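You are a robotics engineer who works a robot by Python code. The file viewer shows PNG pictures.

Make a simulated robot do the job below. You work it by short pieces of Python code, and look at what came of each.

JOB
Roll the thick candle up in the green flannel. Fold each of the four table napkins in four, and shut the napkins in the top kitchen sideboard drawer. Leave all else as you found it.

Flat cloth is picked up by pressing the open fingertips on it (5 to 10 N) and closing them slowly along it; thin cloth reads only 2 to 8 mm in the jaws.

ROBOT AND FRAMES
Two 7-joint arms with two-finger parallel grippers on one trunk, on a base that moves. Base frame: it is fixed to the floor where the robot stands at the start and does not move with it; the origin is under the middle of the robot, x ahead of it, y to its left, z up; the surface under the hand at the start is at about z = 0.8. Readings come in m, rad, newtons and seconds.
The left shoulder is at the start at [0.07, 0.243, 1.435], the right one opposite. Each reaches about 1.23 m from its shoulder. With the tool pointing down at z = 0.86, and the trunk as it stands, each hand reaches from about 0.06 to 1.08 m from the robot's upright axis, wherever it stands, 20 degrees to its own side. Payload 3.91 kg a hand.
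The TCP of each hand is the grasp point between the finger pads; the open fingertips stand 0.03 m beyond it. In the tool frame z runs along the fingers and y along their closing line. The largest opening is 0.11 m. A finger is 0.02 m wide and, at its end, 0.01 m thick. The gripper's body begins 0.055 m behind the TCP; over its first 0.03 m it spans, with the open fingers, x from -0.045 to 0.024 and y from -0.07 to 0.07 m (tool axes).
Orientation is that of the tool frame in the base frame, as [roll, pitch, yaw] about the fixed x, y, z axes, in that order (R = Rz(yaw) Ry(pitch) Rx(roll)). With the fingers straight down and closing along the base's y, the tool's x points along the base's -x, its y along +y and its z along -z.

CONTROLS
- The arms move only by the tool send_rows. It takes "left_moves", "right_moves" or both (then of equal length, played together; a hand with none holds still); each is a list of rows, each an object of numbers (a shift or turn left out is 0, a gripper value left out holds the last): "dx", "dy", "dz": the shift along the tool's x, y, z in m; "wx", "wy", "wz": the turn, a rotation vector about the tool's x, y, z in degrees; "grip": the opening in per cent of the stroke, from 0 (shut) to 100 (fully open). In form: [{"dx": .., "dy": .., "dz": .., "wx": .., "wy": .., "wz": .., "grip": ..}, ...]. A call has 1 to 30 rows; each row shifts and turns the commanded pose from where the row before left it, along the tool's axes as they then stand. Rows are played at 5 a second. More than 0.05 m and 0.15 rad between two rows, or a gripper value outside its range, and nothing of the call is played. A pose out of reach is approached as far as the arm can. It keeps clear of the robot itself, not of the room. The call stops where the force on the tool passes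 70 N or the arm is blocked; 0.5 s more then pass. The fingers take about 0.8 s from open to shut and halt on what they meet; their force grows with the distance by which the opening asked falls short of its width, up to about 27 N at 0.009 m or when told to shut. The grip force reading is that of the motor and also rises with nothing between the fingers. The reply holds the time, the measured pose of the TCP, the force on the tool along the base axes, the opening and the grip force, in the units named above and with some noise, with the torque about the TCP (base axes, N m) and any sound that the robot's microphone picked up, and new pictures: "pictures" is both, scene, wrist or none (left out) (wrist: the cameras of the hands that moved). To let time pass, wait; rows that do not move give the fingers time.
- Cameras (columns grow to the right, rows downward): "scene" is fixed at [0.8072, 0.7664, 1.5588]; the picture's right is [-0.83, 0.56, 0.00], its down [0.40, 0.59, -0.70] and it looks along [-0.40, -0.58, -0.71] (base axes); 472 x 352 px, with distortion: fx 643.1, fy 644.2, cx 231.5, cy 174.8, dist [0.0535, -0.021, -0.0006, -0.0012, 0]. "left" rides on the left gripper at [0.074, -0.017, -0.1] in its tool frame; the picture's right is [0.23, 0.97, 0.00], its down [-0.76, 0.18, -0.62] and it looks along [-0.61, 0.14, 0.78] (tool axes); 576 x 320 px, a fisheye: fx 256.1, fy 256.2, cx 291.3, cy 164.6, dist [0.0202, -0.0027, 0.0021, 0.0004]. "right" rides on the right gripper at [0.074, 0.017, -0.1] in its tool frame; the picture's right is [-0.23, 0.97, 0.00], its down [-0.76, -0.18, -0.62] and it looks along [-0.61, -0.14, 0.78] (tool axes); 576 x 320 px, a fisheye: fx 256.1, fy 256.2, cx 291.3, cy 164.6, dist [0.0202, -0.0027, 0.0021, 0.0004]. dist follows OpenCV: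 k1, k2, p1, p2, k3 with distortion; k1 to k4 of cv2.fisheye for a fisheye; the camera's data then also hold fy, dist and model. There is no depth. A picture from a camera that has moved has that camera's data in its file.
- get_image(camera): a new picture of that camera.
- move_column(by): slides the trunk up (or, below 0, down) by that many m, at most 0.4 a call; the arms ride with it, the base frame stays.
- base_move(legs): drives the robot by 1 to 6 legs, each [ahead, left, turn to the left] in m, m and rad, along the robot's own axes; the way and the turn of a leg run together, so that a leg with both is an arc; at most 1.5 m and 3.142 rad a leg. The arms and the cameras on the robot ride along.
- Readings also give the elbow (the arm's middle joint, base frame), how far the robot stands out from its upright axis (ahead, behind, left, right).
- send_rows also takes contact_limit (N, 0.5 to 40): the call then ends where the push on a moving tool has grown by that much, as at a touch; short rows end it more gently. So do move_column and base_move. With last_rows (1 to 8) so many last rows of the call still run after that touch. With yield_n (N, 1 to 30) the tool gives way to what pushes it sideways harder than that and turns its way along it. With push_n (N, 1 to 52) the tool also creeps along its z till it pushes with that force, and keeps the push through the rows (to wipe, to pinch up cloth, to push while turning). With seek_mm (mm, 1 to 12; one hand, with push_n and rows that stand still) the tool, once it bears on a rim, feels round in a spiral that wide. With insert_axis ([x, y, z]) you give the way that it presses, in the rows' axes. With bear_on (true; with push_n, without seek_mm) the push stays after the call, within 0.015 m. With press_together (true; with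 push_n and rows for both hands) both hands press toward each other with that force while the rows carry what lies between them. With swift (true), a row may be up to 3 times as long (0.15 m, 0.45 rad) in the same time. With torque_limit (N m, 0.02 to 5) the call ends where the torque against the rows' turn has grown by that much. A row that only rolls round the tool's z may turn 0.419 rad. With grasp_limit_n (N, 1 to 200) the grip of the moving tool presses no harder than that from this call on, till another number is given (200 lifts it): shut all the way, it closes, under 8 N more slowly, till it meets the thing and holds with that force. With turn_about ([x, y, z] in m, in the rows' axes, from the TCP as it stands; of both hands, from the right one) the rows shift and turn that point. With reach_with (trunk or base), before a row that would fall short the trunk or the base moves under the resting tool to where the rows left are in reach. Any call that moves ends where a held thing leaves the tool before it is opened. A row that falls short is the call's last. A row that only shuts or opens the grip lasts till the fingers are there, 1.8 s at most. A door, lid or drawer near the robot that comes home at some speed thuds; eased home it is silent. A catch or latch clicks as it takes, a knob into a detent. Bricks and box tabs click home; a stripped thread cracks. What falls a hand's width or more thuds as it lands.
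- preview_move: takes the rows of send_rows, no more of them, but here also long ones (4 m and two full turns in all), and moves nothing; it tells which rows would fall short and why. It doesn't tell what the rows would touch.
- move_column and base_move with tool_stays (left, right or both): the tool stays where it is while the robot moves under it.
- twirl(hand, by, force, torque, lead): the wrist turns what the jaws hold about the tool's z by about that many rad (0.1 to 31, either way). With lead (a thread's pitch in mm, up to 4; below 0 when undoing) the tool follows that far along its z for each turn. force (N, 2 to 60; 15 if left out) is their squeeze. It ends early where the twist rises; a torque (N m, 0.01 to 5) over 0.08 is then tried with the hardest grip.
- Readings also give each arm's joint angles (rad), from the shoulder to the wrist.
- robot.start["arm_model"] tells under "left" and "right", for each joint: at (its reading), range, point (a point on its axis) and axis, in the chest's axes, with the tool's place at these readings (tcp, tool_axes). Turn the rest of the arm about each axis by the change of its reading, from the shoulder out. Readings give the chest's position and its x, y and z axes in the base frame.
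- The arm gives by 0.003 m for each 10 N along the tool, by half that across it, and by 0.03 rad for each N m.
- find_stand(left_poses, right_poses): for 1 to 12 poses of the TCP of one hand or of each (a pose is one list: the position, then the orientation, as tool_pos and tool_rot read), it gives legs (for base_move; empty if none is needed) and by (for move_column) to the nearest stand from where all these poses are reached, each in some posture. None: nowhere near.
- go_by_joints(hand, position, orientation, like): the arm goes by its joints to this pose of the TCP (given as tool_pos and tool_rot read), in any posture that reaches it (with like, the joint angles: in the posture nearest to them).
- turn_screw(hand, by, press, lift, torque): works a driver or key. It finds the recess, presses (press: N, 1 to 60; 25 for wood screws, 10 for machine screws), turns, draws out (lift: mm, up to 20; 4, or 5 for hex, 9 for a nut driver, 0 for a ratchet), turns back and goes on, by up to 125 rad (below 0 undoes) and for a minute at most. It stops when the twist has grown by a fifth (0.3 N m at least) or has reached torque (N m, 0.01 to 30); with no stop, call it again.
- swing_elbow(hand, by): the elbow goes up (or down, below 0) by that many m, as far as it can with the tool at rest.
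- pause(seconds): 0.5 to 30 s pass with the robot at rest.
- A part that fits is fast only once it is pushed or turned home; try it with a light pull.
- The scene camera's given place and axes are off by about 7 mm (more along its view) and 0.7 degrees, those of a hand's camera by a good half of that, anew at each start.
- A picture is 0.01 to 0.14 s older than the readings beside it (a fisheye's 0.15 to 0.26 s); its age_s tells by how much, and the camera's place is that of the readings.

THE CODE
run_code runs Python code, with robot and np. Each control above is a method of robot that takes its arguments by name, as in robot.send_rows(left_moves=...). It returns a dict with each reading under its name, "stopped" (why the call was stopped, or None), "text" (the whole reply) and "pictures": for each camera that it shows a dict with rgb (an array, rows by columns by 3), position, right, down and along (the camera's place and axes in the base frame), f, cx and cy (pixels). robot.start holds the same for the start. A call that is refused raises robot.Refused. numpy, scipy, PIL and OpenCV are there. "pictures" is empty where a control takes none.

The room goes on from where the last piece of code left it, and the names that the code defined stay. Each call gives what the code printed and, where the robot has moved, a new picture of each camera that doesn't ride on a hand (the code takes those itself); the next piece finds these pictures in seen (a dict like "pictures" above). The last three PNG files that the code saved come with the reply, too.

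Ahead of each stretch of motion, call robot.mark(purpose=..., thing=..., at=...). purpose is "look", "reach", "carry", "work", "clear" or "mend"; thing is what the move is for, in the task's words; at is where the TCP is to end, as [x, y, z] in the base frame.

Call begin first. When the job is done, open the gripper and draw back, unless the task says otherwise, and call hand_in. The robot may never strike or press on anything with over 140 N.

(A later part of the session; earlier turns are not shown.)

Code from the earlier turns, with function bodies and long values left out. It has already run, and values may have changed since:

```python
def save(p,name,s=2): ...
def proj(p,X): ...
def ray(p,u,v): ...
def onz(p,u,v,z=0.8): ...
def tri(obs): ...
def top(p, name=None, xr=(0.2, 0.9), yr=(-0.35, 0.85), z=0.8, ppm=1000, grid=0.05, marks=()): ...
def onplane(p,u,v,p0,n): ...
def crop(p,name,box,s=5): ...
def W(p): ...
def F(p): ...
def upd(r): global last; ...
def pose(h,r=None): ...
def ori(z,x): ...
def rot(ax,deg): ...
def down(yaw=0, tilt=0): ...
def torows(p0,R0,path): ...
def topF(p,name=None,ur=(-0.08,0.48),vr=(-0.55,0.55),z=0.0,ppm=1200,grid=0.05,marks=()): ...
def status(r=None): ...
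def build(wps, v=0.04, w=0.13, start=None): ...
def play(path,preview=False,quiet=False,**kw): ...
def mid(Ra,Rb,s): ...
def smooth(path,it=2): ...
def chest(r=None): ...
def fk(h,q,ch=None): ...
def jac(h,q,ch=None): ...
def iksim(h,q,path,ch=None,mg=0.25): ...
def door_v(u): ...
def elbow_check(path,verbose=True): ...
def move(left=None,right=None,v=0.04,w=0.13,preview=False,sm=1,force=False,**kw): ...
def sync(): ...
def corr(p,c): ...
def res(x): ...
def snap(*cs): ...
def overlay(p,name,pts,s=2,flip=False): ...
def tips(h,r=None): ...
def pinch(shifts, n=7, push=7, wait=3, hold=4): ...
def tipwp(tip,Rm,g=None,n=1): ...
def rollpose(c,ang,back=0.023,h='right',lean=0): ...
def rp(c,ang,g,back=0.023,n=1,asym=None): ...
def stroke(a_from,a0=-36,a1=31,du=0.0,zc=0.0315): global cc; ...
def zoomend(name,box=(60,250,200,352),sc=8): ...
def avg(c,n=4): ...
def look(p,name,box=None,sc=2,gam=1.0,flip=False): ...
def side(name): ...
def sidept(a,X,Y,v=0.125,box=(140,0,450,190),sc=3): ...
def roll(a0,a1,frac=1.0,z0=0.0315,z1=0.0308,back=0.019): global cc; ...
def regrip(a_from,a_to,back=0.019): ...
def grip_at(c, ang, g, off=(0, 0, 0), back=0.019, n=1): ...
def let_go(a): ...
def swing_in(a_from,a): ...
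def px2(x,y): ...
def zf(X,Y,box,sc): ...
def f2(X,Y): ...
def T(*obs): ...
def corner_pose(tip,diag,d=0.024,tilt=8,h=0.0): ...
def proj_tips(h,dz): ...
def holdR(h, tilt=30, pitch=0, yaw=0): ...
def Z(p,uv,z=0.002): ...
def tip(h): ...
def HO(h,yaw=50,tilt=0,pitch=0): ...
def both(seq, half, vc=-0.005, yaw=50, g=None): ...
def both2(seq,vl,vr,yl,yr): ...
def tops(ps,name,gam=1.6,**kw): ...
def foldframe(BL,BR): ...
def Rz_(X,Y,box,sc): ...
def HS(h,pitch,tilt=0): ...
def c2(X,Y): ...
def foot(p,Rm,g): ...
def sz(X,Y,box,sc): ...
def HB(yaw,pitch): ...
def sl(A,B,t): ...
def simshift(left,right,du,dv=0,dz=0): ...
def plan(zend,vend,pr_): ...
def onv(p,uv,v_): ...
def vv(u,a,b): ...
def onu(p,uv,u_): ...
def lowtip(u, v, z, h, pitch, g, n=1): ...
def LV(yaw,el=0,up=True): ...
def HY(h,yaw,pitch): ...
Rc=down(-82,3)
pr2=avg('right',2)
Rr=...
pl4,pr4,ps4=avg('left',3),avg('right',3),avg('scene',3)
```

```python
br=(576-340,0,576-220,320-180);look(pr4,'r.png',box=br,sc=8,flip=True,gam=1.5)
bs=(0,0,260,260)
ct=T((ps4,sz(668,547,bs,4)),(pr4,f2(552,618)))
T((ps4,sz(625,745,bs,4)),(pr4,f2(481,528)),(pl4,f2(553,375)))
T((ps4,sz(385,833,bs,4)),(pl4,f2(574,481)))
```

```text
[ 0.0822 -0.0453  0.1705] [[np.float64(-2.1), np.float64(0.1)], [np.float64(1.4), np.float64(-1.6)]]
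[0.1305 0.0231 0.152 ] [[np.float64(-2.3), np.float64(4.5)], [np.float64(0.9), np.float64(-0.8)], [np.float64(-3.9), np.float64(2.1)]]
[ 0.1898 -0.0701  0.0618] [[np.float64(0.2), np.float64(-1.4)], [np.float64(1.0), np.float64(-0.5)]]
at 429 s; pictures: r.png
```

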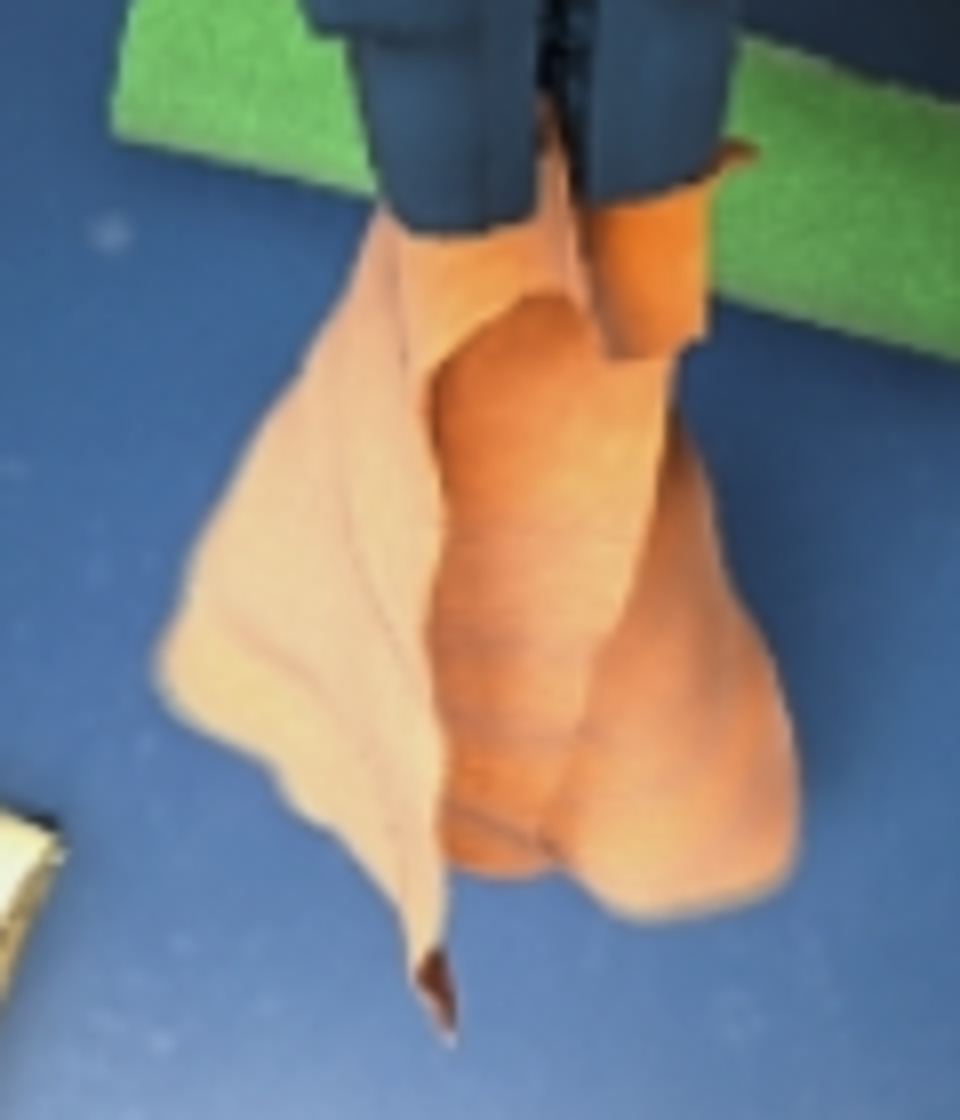

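```python
Rr=[tipwp([0.105,-0.045,0.388],down(-40,0),None,12)]
L=[tipwp([0.02,0.03,0.20],down(-28,78),0.038,12)]
move(left=L,right=Rr,preview=True)
robot.mark(purpose='reach',thing='second corner of the orange table napkin',at=list(W(L[-1][0])))
move(left=L,right=Rr)
upd(robot.pause(seconds=1.8))
pl5,pr5,ps5=avg('left',3),avg('right',3),avg('scene',3)
look(pl5,'l.png',flip=True);look(pr5,'r.png',flip=True);look(ps5,'s.png',box=(40,0,300,260),sc=4,gam=0.8)
```

```text
left elbow clearance 0.22 at [-0.51  0.63  0.21] end [-0.59  0.36  0.1 ] minz 0.10 q_end [-0.12  0.14 -0.46  2.11  0.06 -0.58  0.02] least margin j4 0.38
   right elbow clearance 0.25 at [-0.12 -0.48  0.52] end [-0.12 -0.48  0.52] minz 0.52 q_end [ 1.3   0.65 -1.27  1.86  1.4  -1.76  1.87] least margin j6 0.25
12 rows: every row is in reach
   ["left joints allow a turn about the tool's z of: [5.236, -0.698]", "right joints allow a turn about the tool's z of: [1.222, -4.887]", 'stops so far: 1']
t 432.3 stopped None
left p [-0.0061  0.043   0.2068] z [ 0.87 -0.46 -0.2 ] x [-0.18  0.1  -0.98] gap 0.0385 gf 0.1 F [1.5 0.9 0.2] elb [-0.6   0.36  0.1 ] q [-0.13  0.13 -0.46  2.13  0.04 -0.58  0.02]
right p [ 0.105  -0.0463  0.4188] z [-0.  0. -1.] x [-0.77  0.64  0.  ] gap 0.0018 gf 22.7 F [-0.2  1.2 -0.2] elb [-0.13 -0.48  0.51] q [ 1.25  0.65 -1.21  1.89  1.37 -1.8   1.87]
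at 435 s; pictures: scene, l.png, r.png, s.png
```

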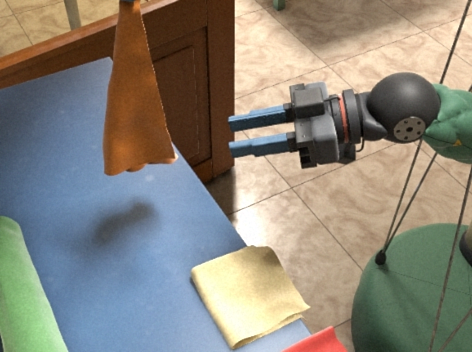

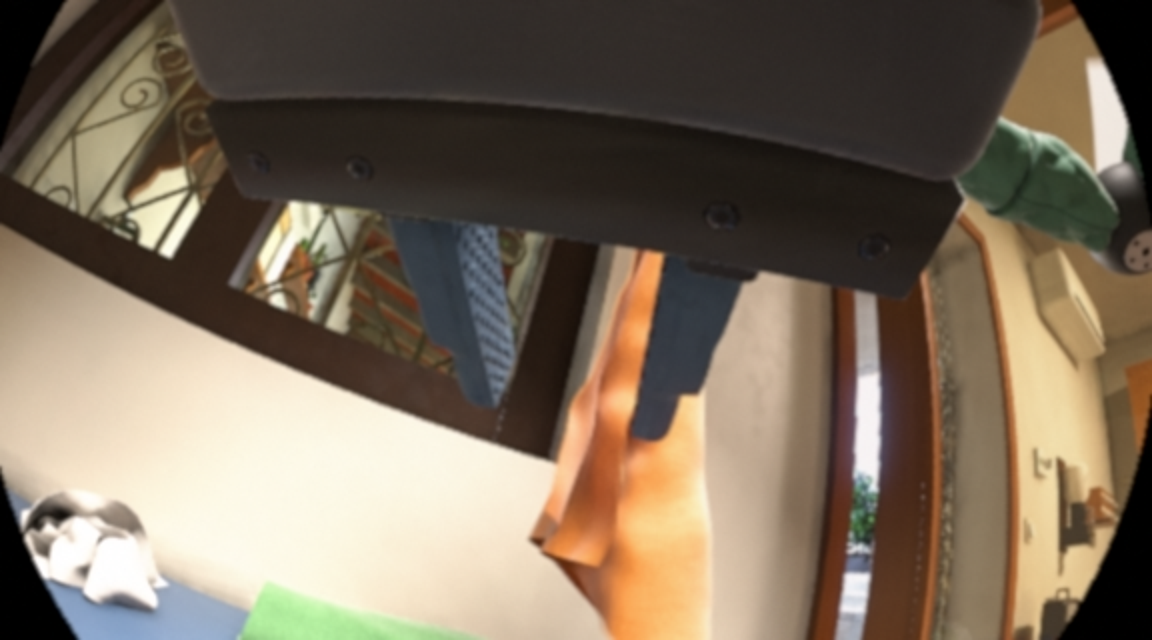

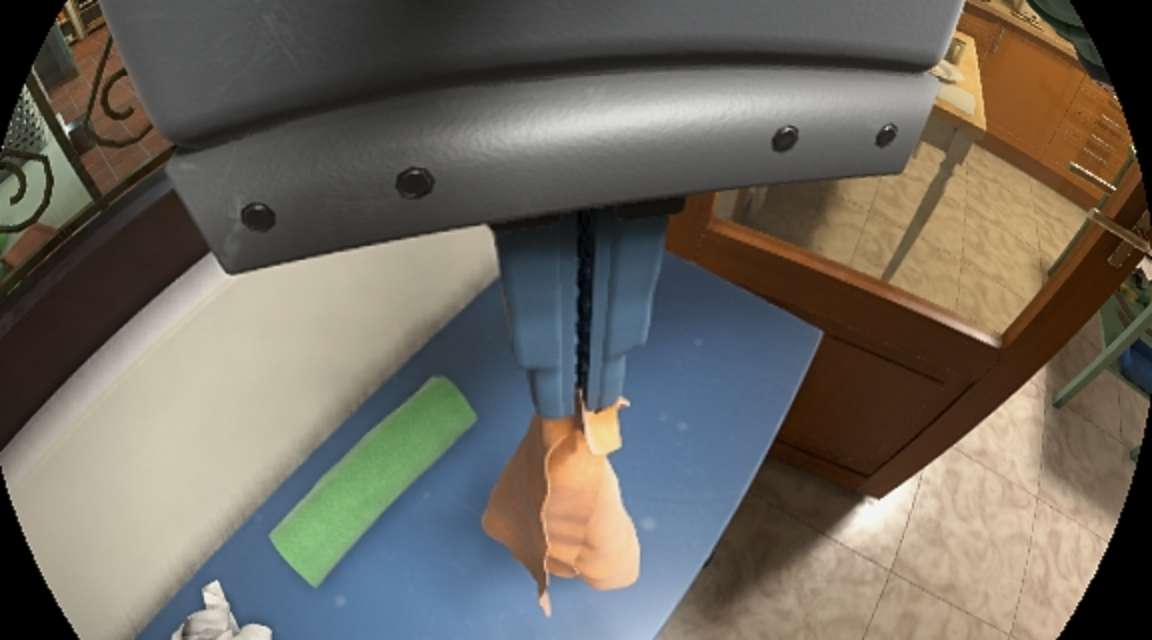

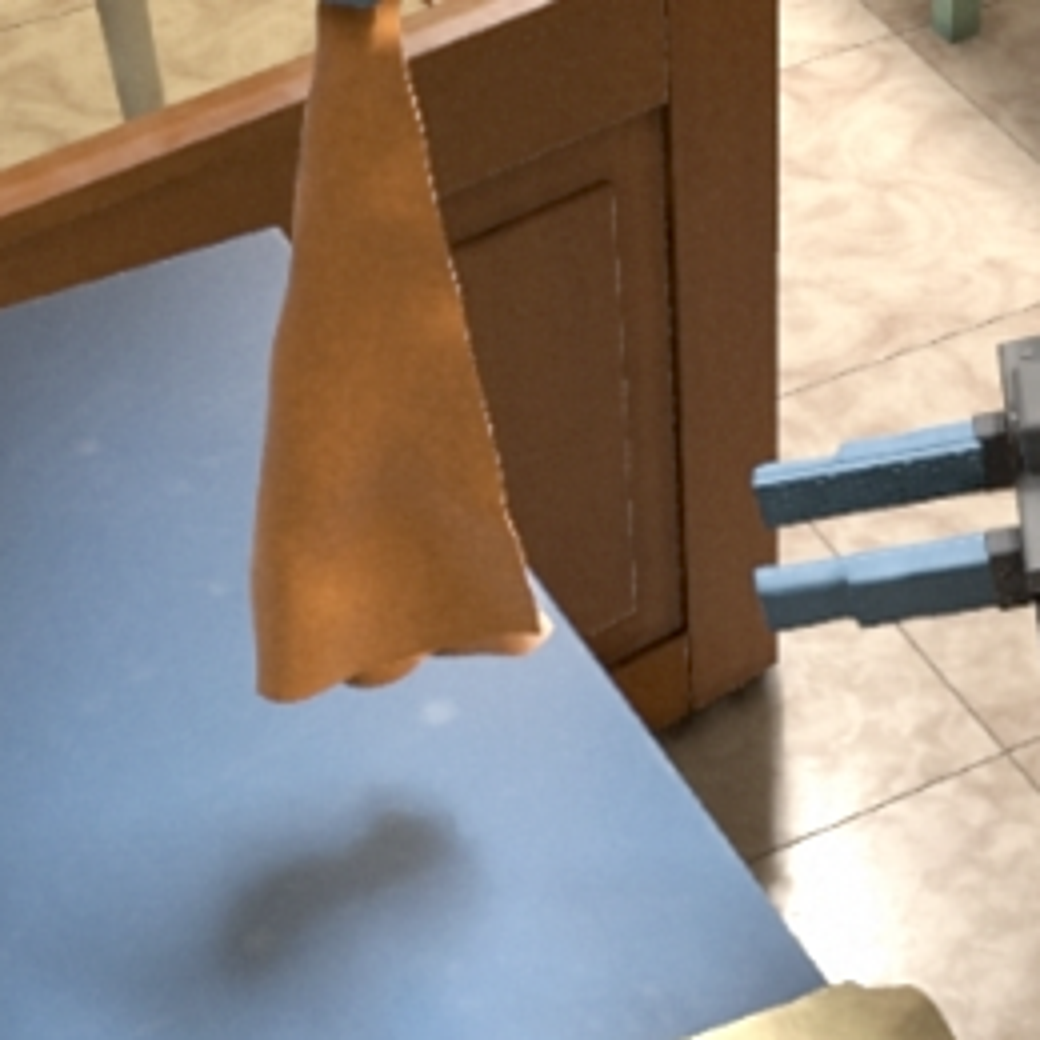

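```python
bs=(40,0,300,260)
bl=(576-370,0,576-240,320-170);look(pl5,'l.png',box=bl,sc=7,flip=True,gam=1.2)
ct=T((ps5,sz(550,632,bs,4)),(pr5,f2(549,615)),(pl5,f2(602,566)))
T((ps5,sz(275,700,bs,4)),(pr5,f2(483,522)),(pl5,f2(531,538)))
T((ps5,sz(430,655,bs,4)),(pl5,f2(543,553)))
T((ps5,sz(528,570,bs,4)),(pl5,f2(617,510)))
```

```text
[ 0.0814 -0.0143  0.1542] [[np.float64(-1.5), np.float64(1.1)], [np.float64(-9.8), np.float64(2.5)], [np.float64(14.4), np.float64(4.2)]]
[ 0.1699 -0.0273  0.1575] [[np.float64(1.7), np.float64(-0.9)], [np.float64(1.2), np.float64(1.2)], [np.float64(0.4), np.float64(-1.0)]]
[ 0.1206 -0.0192  0.1551] [[np.float64(0.3), np.float64(2.5)], [np.float64(-2.9), np.float64(1.8)]]
[ 0.0794 -0.027   0.1766] [[np.float64(0.1), np.float64(-1.7)], [np.float64(2.2), np.float64(-1.6)]]
at 435 s; pictures: l.png
```

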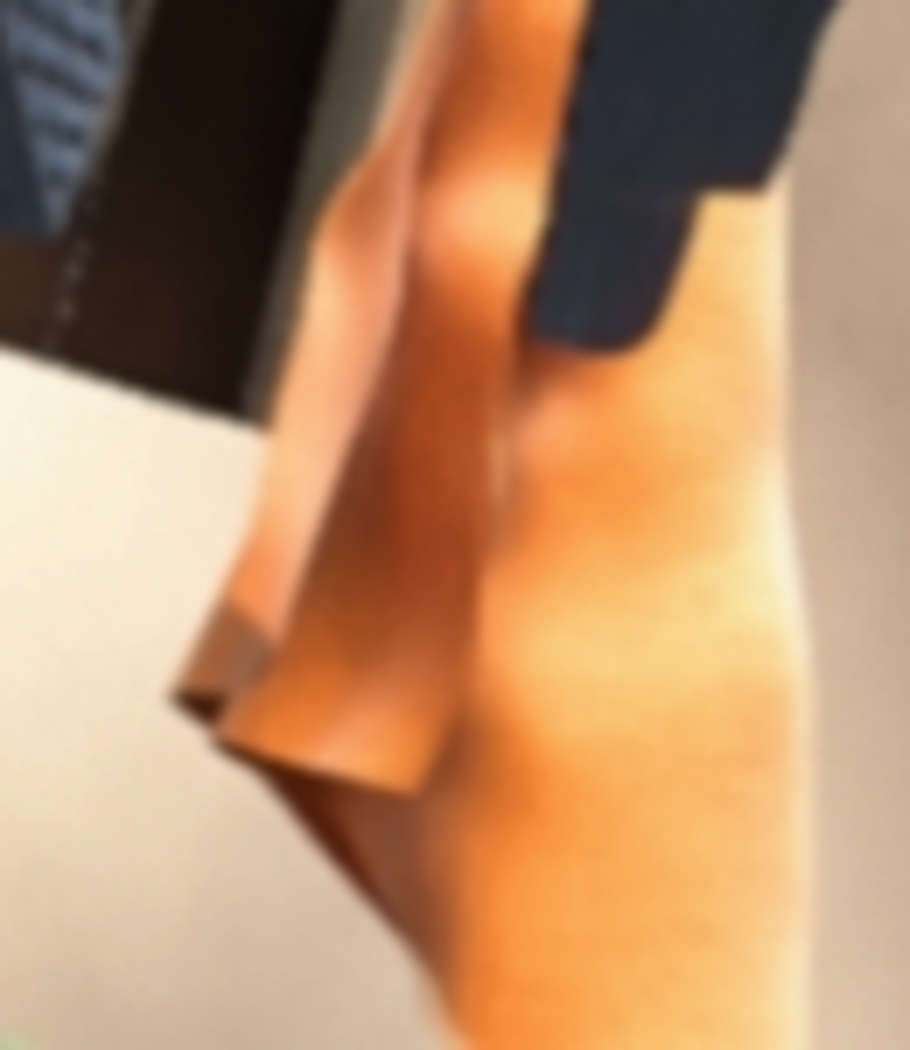

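```python
ct=T((ps5,sz(550,632,bs,4)),(pr5,f2(549,615)))
def tozoom(p,X,box,sc):
    u,v=proj(p,W(X));return ((box[2]-u-.5)*sc-.5,(box[3]-v-.5)*sc-.5)
print(tozoom(pl5,ct,bl,7))
T((ps5,sz(550,632,bs,4)),(pr5,f2(549,615)),(pl5,zf(172,697,bl,7)))
T((ps5,sz(550,632,bs,4)),(pr5,f2(549,615)),(pl5,zf(215,740,bl,7)))
T((ps5,sz(275,700,bs,4)),(pr5,f2(483,522)),(pl5,zf(172,697,bl,7)))
br=(576-340,0,576-220,320-180);look(pr5,'r.png',box=br,sc=8,flip=True,gam=1.3)
look(ps5,'s.png',box=(90,100,200,190),sc=9,gam=0.8)
```

```text
[ 0.0865 -0.0017  0.1693] [[np.float64(-1.8), np.float64(-0.1)], [np.float64(-0.8), np.float64(-1.6)]]
(np.float64(244.60978600564914), np.float64(618.0596575623579))
[ 0.0871 -0.0008  0.1622] [[np.float64(-1.5), np.float64(4.4)], [np.float64(-0.2), np.float64(-2.2)], [np.float64(-7.2), np.float64(3.4)]]
[ 0.0861 -0.0039  0.1585] [[np.float64(-1.6), np.float64(4.7)], [np.float64(-2.3), np.float64(-1.1)], [np.float64(-3.9), np.float64(4.6)]]
[ 0.1701 -0.027   0.1571] [[np.float64(1.7), np.float64(-0.5)], [np.float64(1.4), np.float64(1.1)], [np.float64(-0.3), np.float64(-0.8)]]
at 435 s; pictures: r.png, s.png
```

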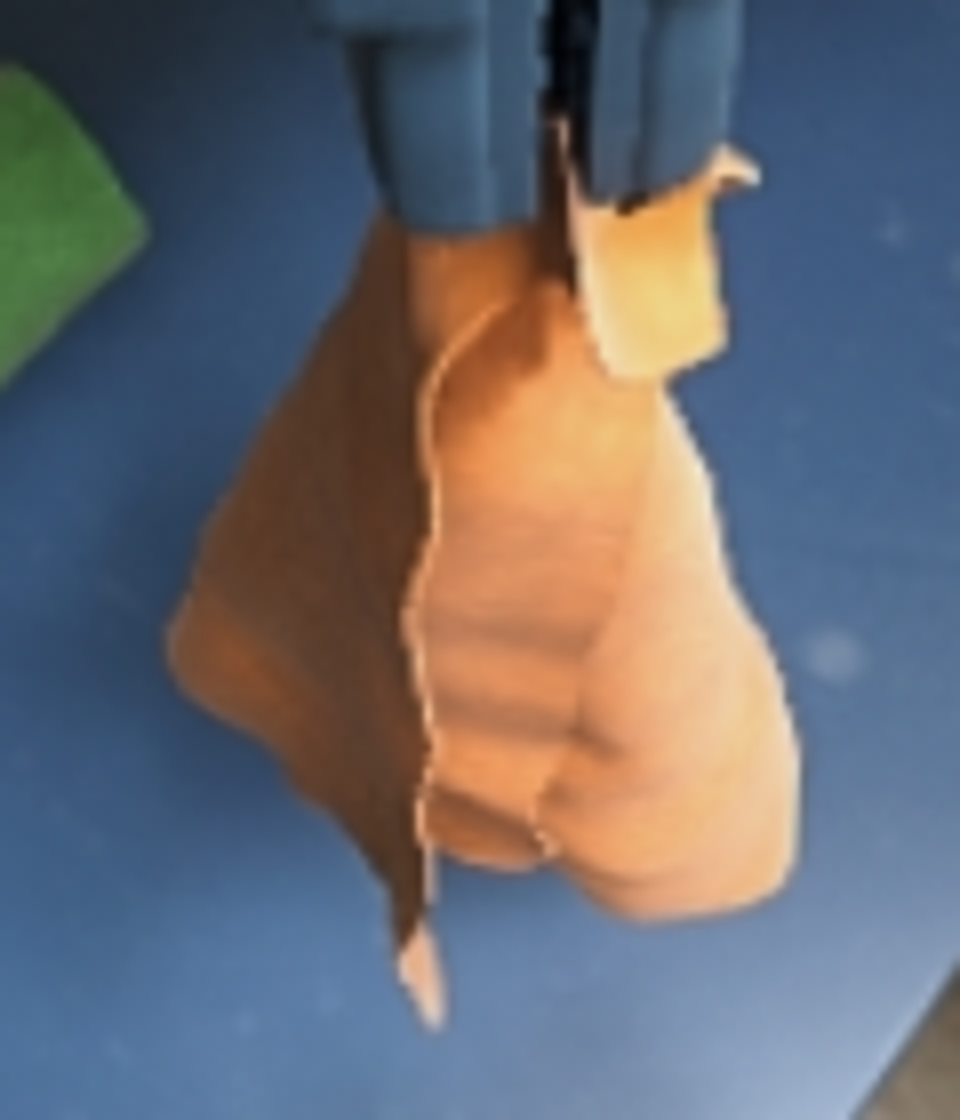

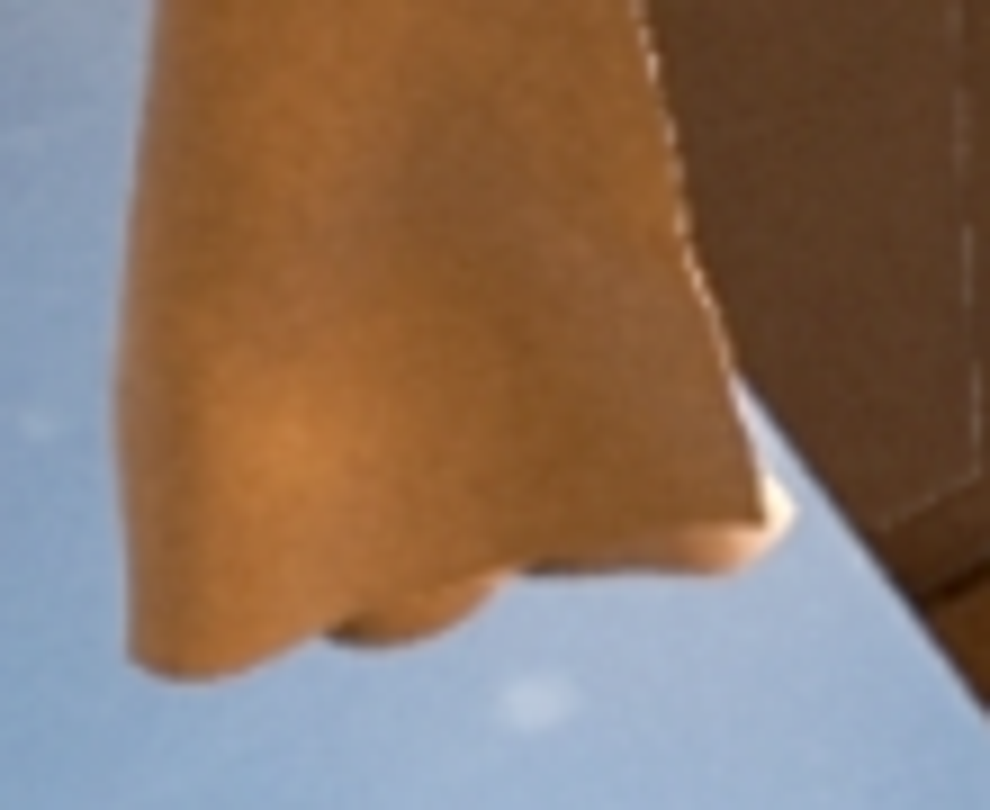

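```python
b9=(90,100,200,190)
ct=T((ps5,sz(762,525,b9,9)),(pr5,zf(435,1030,br,8)));print(tozoom(pl5,ct,bl,7))
for q in [(230,598),(275,645),(172,697)]:
    T((ps5,sz(762,525,b9,9)),(pr5,zf(435,1030,br,8)),(pl5,zf(*q,bl,7)))
print('edge')
for s,r_ in [((735,380),(428,900)),((690,260),(420,800))]:
    X=T((ps5,sz(*s,b9,9)),(pr5,zf(*r_,br,8)));print(tozoom(pl5,X,bl,7))
X=T((ps5,sz(510,565,b9,9)),(pr5,zf(320,810,br,8)));print(tozoom(pl5,X,bl,7))
X=T((ps5,sz(735,575,b9,9)),(pl5,zf(415,795,bl,7)))
```

```text
[ 0.0881 -0.0013  0.1697] [[np.float64(0.1), np.float64(0.0)], [np.float64(0.0), np.float64(0.1)]]
(np.float64(238.04400761274871), np.float64(613.5240365829153))
[ 0.0883 -0.0005  0.1711] [[np.float64(0.1), np.float64(-0.3)], [np.float64(0.6), np.float64(-0.2)], [np.float64(-0.5), np.float64(-0.5)]]
[ 0.0872 -0.0039  0.167 ] [[np.float64(0.1), np.float64(0.1)], [np.float64(-1.8), np.float64(1.0)], [np.float64(2.9), np.float64(0.7)]]
[ 0.0886 -0.0009  0.1622] [[np.float64(0.3), np.float64(4.4)], [np.float64(0.4), np.float64(-0.4)], [np.float64(-6.7), np.float64(3.5)]]
edge
[ 0.0933 -0.0125  0.1929] [[np.float64(-5.5), np.float64(-0.5)], [np.float64(-2.4), np.float64(-5.2)]]
(np.float64(341.6919160591668), np.float64(458.10451714040096))
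[ 0.0984 -0.02    0.2134] [[np.float64(-7.9), np.float64(-1.2)], [np.float64(-3.3), np.float64(-7.9)]]
(np.float64(406.6470855637307), np.float64(328.06352656326374))
[ 0.1245 -0.0184  0.1648] [[np.float64(-2.1), np.float64(-0.3)], [np.float64(-0.8), np.float64(-1.8)]]
(np.float64(242.33823904892932), np.float64(664.2818906240219))
[ 0.0845 -0.0233  0.1478] [[np.float64(-0.1), np.float64(-4.7)], [np.float64(6.2), np.float64(-4.0)]]
at 435 s; pictures: none, as the robot has not moved
```

```python
Rg=down(-22,82);zg=Rg[:,2];tg=np.array([0.115,-0.0125,0.187])
move(left=[tipwp(tg-0.07*zg,Rg,0.028,2),tipwp(tg-0.036*zg,Rg,0.028,2)],quiet=True)
pl6,pr6,ps6=avg('left',2),avg('right',2),avg('scene',2);status()
look(pl6,'l.png',box=(576-400,0,576-200,320-110),sc=5,flip=True,gam=1.2);look(pr6,'r.png',box=(576-360,0,576-200,320-170),sc=6,flip=True,gam=1.2)
```

```text
["left joints allow a turn about the tool's z of: [5.411, -0.349]", 'stops so far: 1']
t 436.2 stopped None
left p [0.0554 0.0126 0.1957] z [ 0.92 -0.37 -0.14] x [-0.13  0.05 -0.99] gap 0.0275 gf 0.0 F [1.6 0.6 0.7] elb [-0.57  0.27  0.09] q [-0.08 -0.03 -0.42  1.98 -0.08 -0.48  0.02]
right p [ 0.1057 -0.0459  0.4185] z [-0.  0. -1.] x [-0.77  0.64  0.  ] gap 0.0018 gf 22.6 F [0.2 0.7 0. ] elb [-0.13 -0.48  0.51] q [ 1.26  0.65 -1.21  1.89  1.37 -1.8   1.87]
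at 437 s; pictures: scene, l.png, r.png
```

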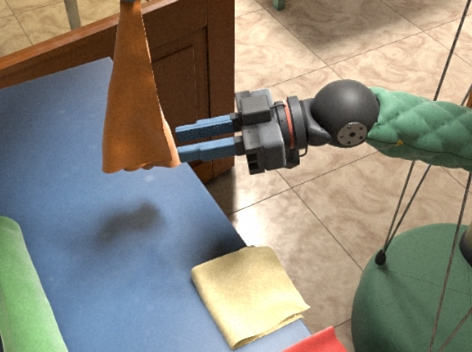

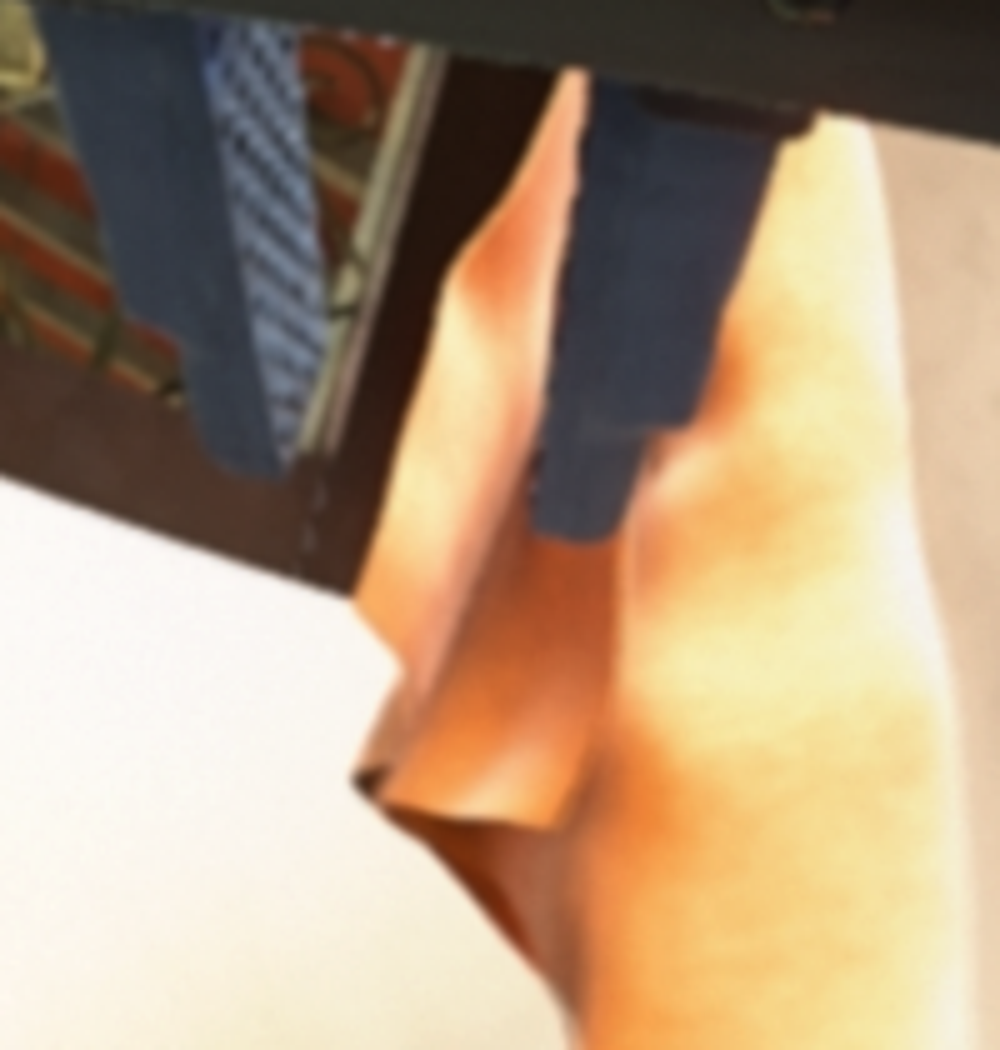

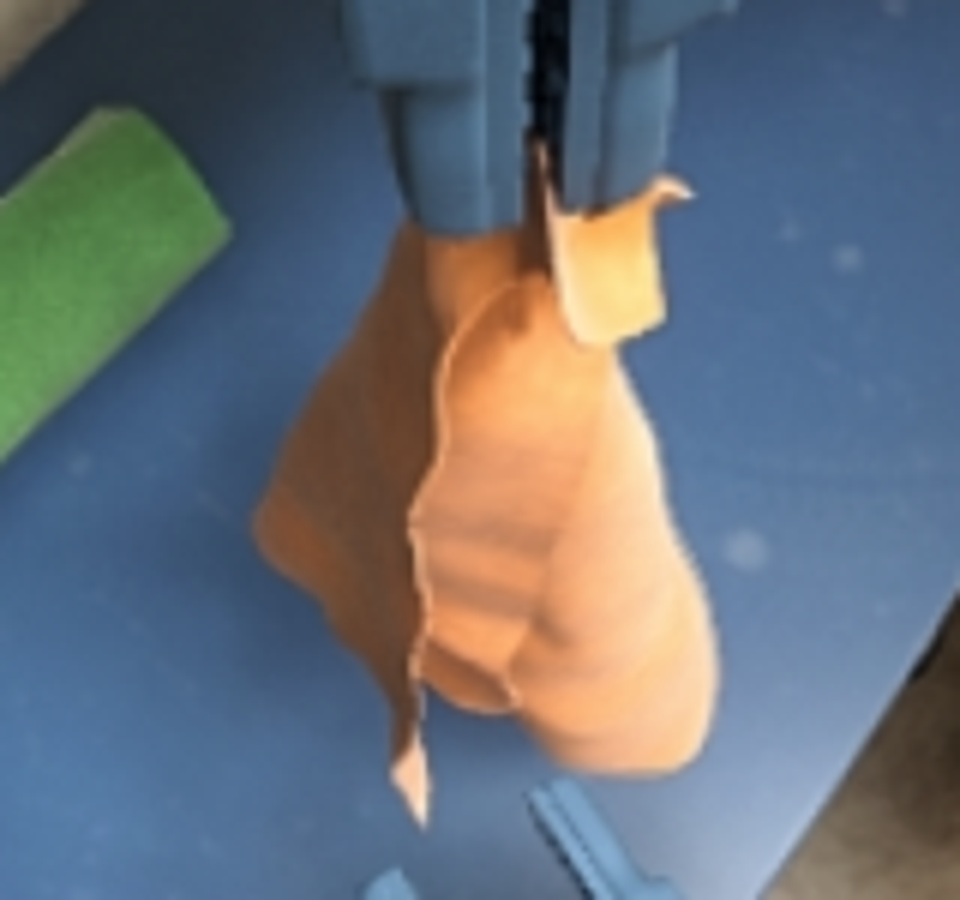

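```python
tg2=tg+np.array([0.001,0.002,-0.001])
move(left=[tipwp(tg2,Rg,0.028,4),tipwp(tg2,Rg,0.0,1),tipwp(tg2,Rg,0.0,3)],sm=0)
pl7,pr7,ps7=snap('left','right','scene')
look(pl7,'l.png',box=(576-400,0,576-200,320-110),sc=5,flip=True,gam=1.2);look(pr7,'r.png',box=(576-360,0,576-200,320-170),sc=6,flip=True,gam=1.2);look(ps7,'s.png',box=(90,60,260,200),sc=6)
```

```text
["left joints allow a turn about the tool's z of: [5.411, -0.175]", 'stops so far: 1']
t 439.8 stopped None
left p [ 0.088  -0.0002  0.1906] z [ 0.92 -0.37 -0.14] x [-0.13  0.06 -0.99] gap 0.0018 gf 26.6 F [1.7 0.7 0.5] elb [-0.54  0.26  0.09] q [-0.02 -0.05 -0.42  1.9  -0.09 -0.47  0.02]
right p [ 0.1046 -0.0457  0.4187] z [-0.  0. -1.] x [-0.77  0.64  0.  ] gap 0.0018 gf 22.7 F [-0.1  0.5 -0.1] elb [-0.13 -0.48  0.51] q [ 1.27  0.65 -1.23  1.89  1.38 -1.79  1.87]
at 440 s; pictures: scene, l.png, r.png, s.png
```

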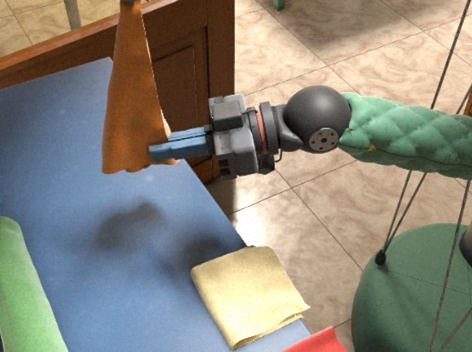

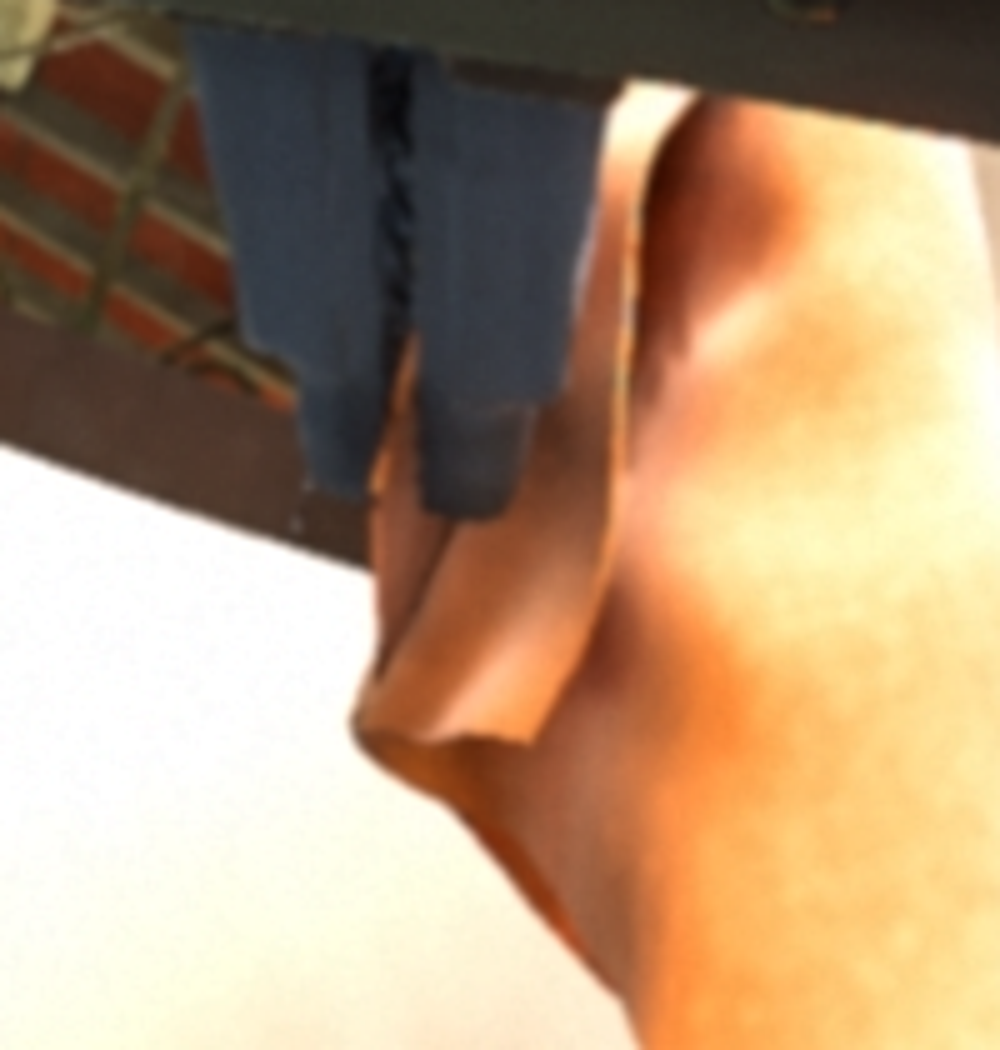

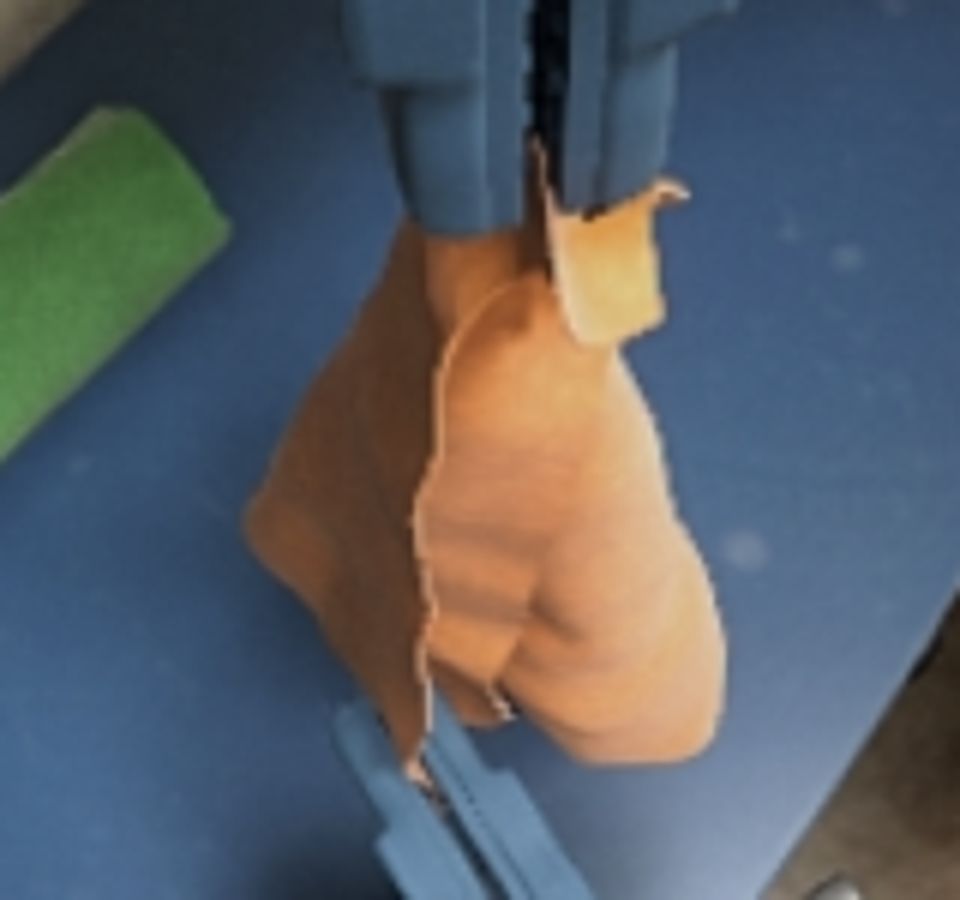

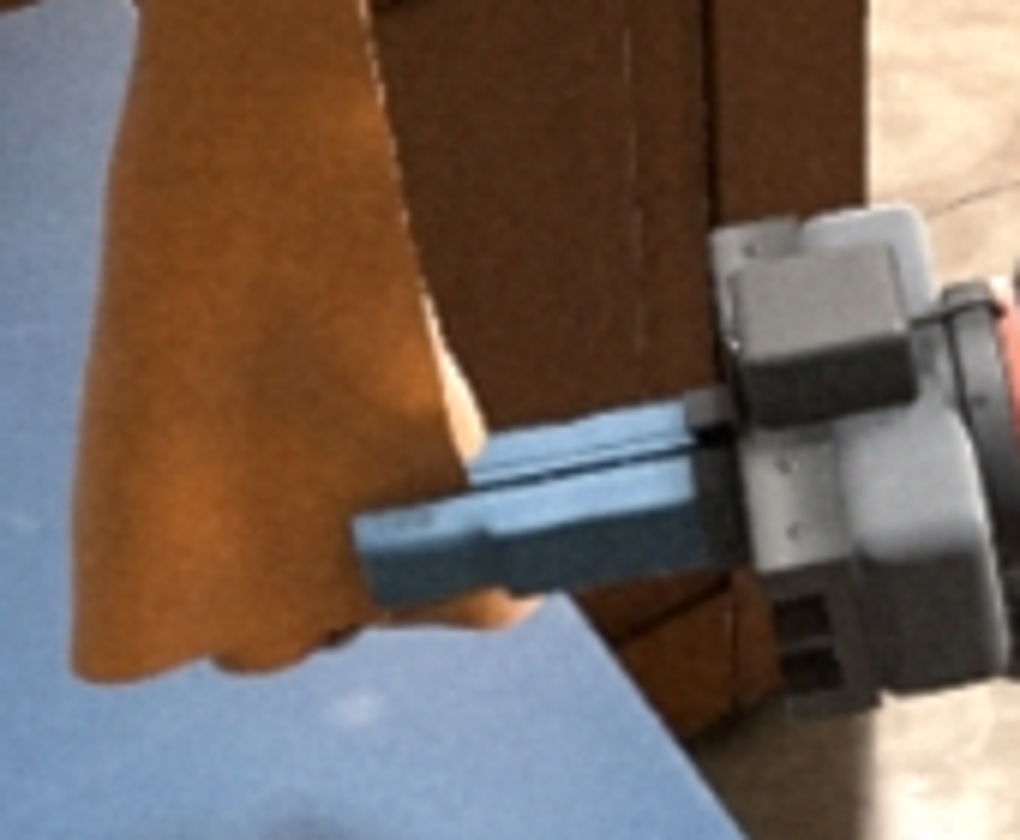

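```python
R0=pose('left')[1];R1=HS('left',5)
L=[tipwp([0.03,0.01,0.185],sl(R0,R1,0.2),None,4),tipwp([-0.04,0.015,0.175],sl(R0,R1,0.5),None,5),tipwp([-0.06,0.005,0.16],sl(R0,R1,0.85),None,5),tipwp([-0.055,-0.005,0.135],R1,None,4)]
Rr=[tipwp([0.03,-0.06,0.36],down(-30,0),None,4),tipwp([-0.04,-0.115,0.30],HO('right',-15,0,-4),None,5),tipwp([-0.06,-0.17,0.21],HO('right',0,0,-8),None,5),tipwp([-0.065,-0.195,0.14],HO('right',10,0,-12),None,4)]
move(left=L,right=Rr,preview=True)
```

```text
left elbow clearance 0.37 at [-0.24  0.48  0.24] end [-0.2   0.47  0.28] minz 0.09 q_end [ 0.77  0.4  -1.26  1.97  0.78 -1.76 -0.21] least margin j6 0.25
   right elbow clearance 0.15 at [-0.27 -0.61  0.46] end [-0.27 -0.61  0.45] minz 0.45 q_end [ 1.01  0.97 -1.46  2.04  1.31 -1.5   0.89] least margin j6 0.25
18 rows: every row is in reach
at 440 s; pictures: scene
```

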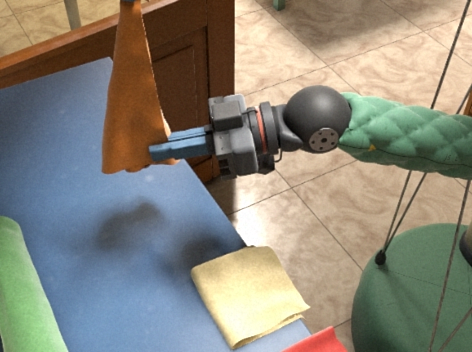

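```python
robot.mark(purpose='carry',thing='orange table napkin',at=list(W([-0.06,-0.1,0.165])))
move(left=L,right=Rr,quiet=True)
move(left=[tipwp([-0.052,0.012,0.13],HS('left',3),None,5)],right=[tipwp([-0.062,-0.21,0.135],HO('right',10,0,-14),None,5)],contact_limit=2,sm=0)
sync();print(tip('left'),tip('right'),np.linalg.norm(tip('left')-tip('right')))
pl9,pr9,ps9=snap('left','right','scene')
look(pr9,'r.png',flip=True,gam=0.9);look(ps9,'s.png',box=(150,0,350,280),sc=4,gam=0.7);look(pl9,'l.png',flip=True)
```

```text
["left joints allow a turn about the tool's z of: [3.142, -3.491]", "right joints allow a turn about the tool's z of: [2.094, -3.84]", 'stops so far: 1']
  off left [-0.0025 -0.0071  0.0019] 0.013
  off right [-0.0016  0.0064  0.0023] 0.013
STOPPED stopped in row 5 (left hand): the force on the tool changed by as much as was asked; the commanded pose now lies on the row's line, as far along as the tool got
   ["left joints allow a turn about the tool's z of: [3.142, -3.491]", "right joints allow a turn about the tool's z of: [2.094, -3.84]", 'stops so far: 1', "stopped in row 5 (left hand): the force on the tool changed by as much as was asked; the commanded pose now lies on the row's line, as far along as the tool got"]
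t 445.7 stopped stopped in row 5 (left hand): the force on the tool changed by as much as was asked; the commanded pose now lies on the row's line, as far along as the tool got
left p [-0.056   0.0049  0.1619] z [ 0.06 -0.   -1.  ] x [-0.  1. -0.] gap 0.0018 gf 27.2 F [-0.2 -2.   0. ] elb [-0.28  0.44  0.19] q [ 0.53  0.31 -1.    1.98  0.59 -1.93 -0.41]
right p [-0.0563 -0.2036  0.1664] z [-0.23  0.01 -0.97] x [-0.96 -0.17  0.23] gap 0.0018 gf 22.3 F [0.5 3.2 0.3] elb [-0.29 -0.61  0.45] q [ 0.96  0.99 -1.4   2.04  1.32 -1.52  0.87]
[-0.0541  0.0049  0.132 ] [-0.0633 -0.2034  0.1372] 0.2085651683372218
at 447 s; pictures: scene, r.png, s.png, l.png
```

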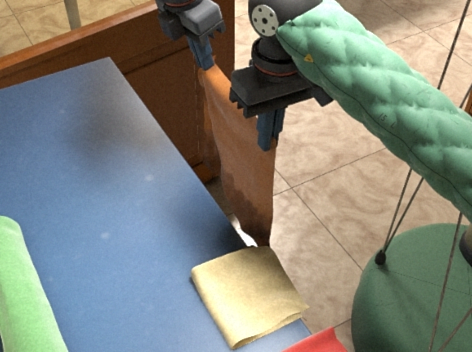

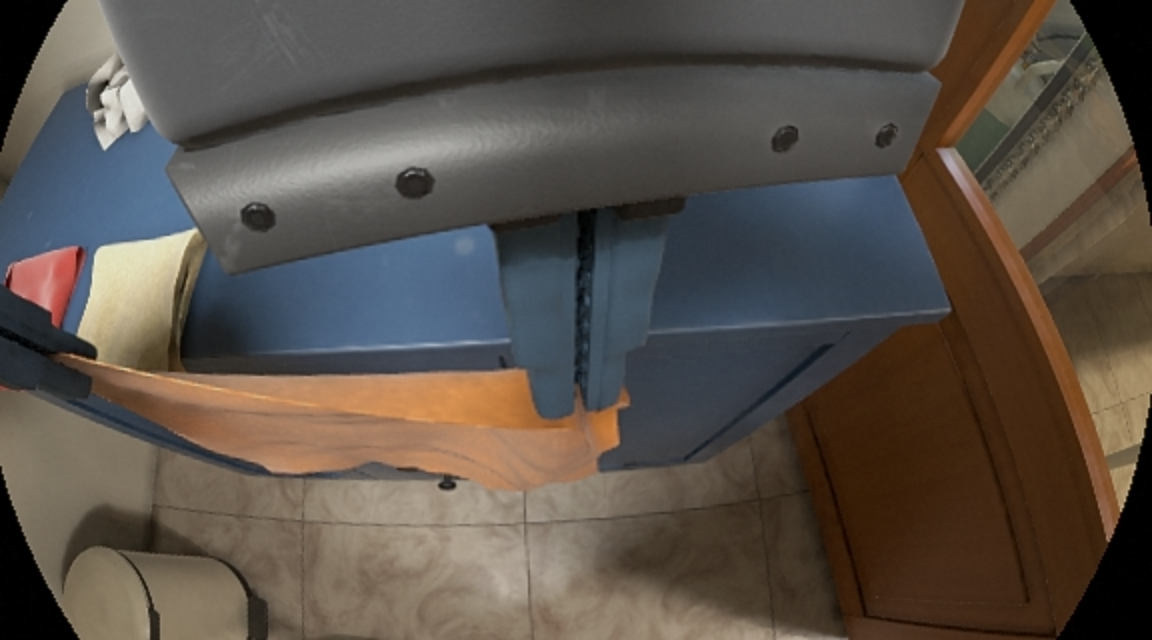

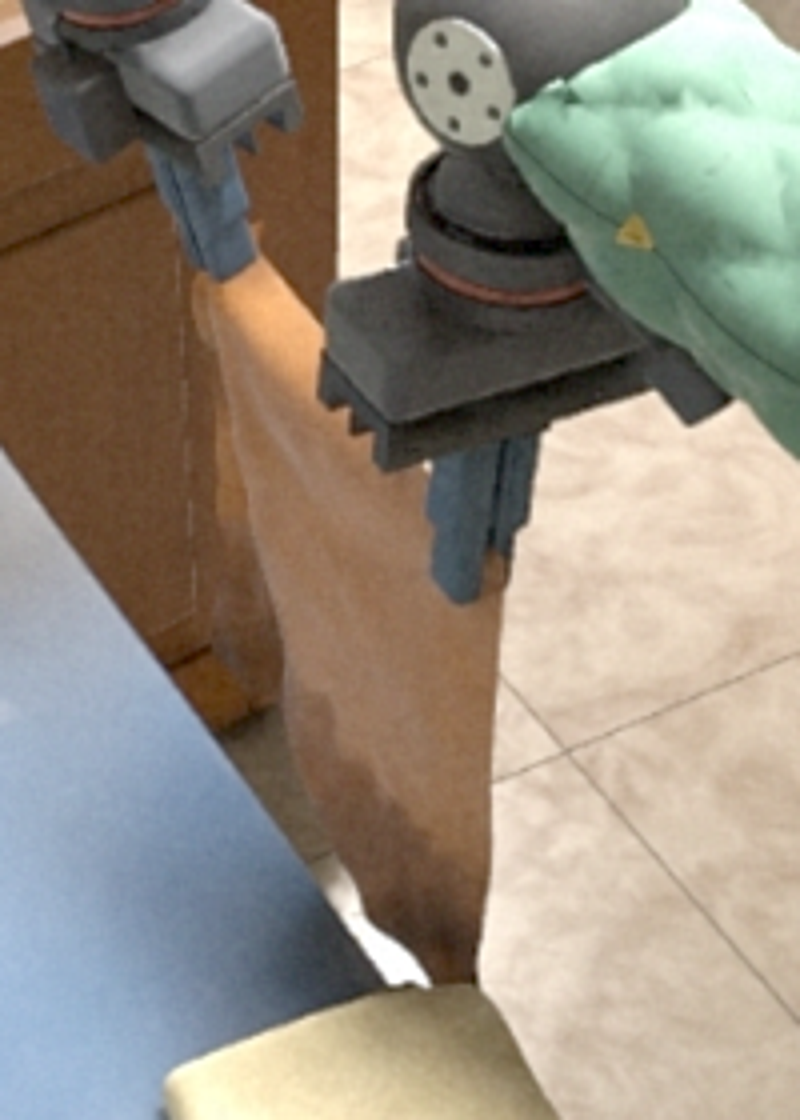

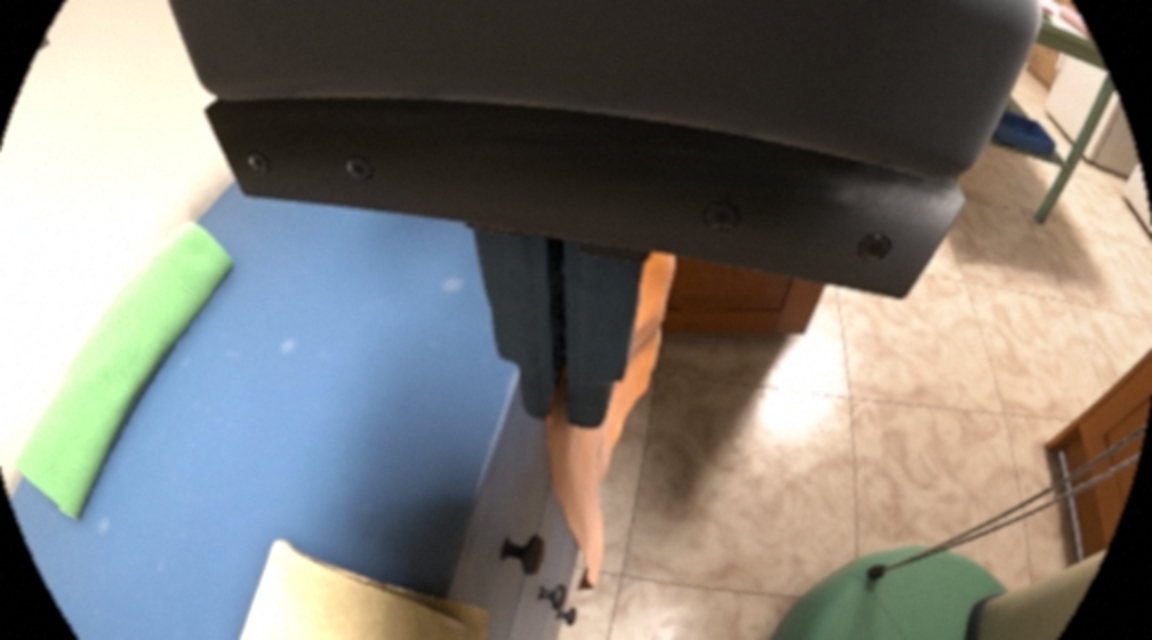

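```python
vl,vr=0.008,-0.197
seq=[(-0.04,0.075,-5,-15,3),(-0.01,0.042,-15,-18,2),(0.05,0.033,-22,-22,3),(0.12,0.033,-23,-24,3),(0.205,0.034,-22,-22,4)]
L=[tipwp([u,vl,z],HS('left',pl_),None,n) for u,z,pl_,pr_,n in seq];Rr=[tipwp([u-0.012,vr,z],HO('right',10,0,pr_),None,n) for u,z,pl_,pr_,n in seq]
move(left=L,right=Rr,preview=True)
```

```text
left elbow clearance 0.38 at [-0.22  0.47  0.25] end [-0.11  0.3   0.34] minz 0.23 q_end [ 0.97  0.07 -1.16  0.84  1.15 -1.7  -0.88] least margin j6 0.18
   right elbow clearance 0.15 at [-0.28 -0.61  0.44] end [-0.14 -0.43  0.4 ] minz 0.39 q_end [ 1.06  0.53 -1.42  1.1   1.43 -1.59  0.39] least margin j6 0.41
15 rows: every row is in reach
at 447 s; pictures: scene
```

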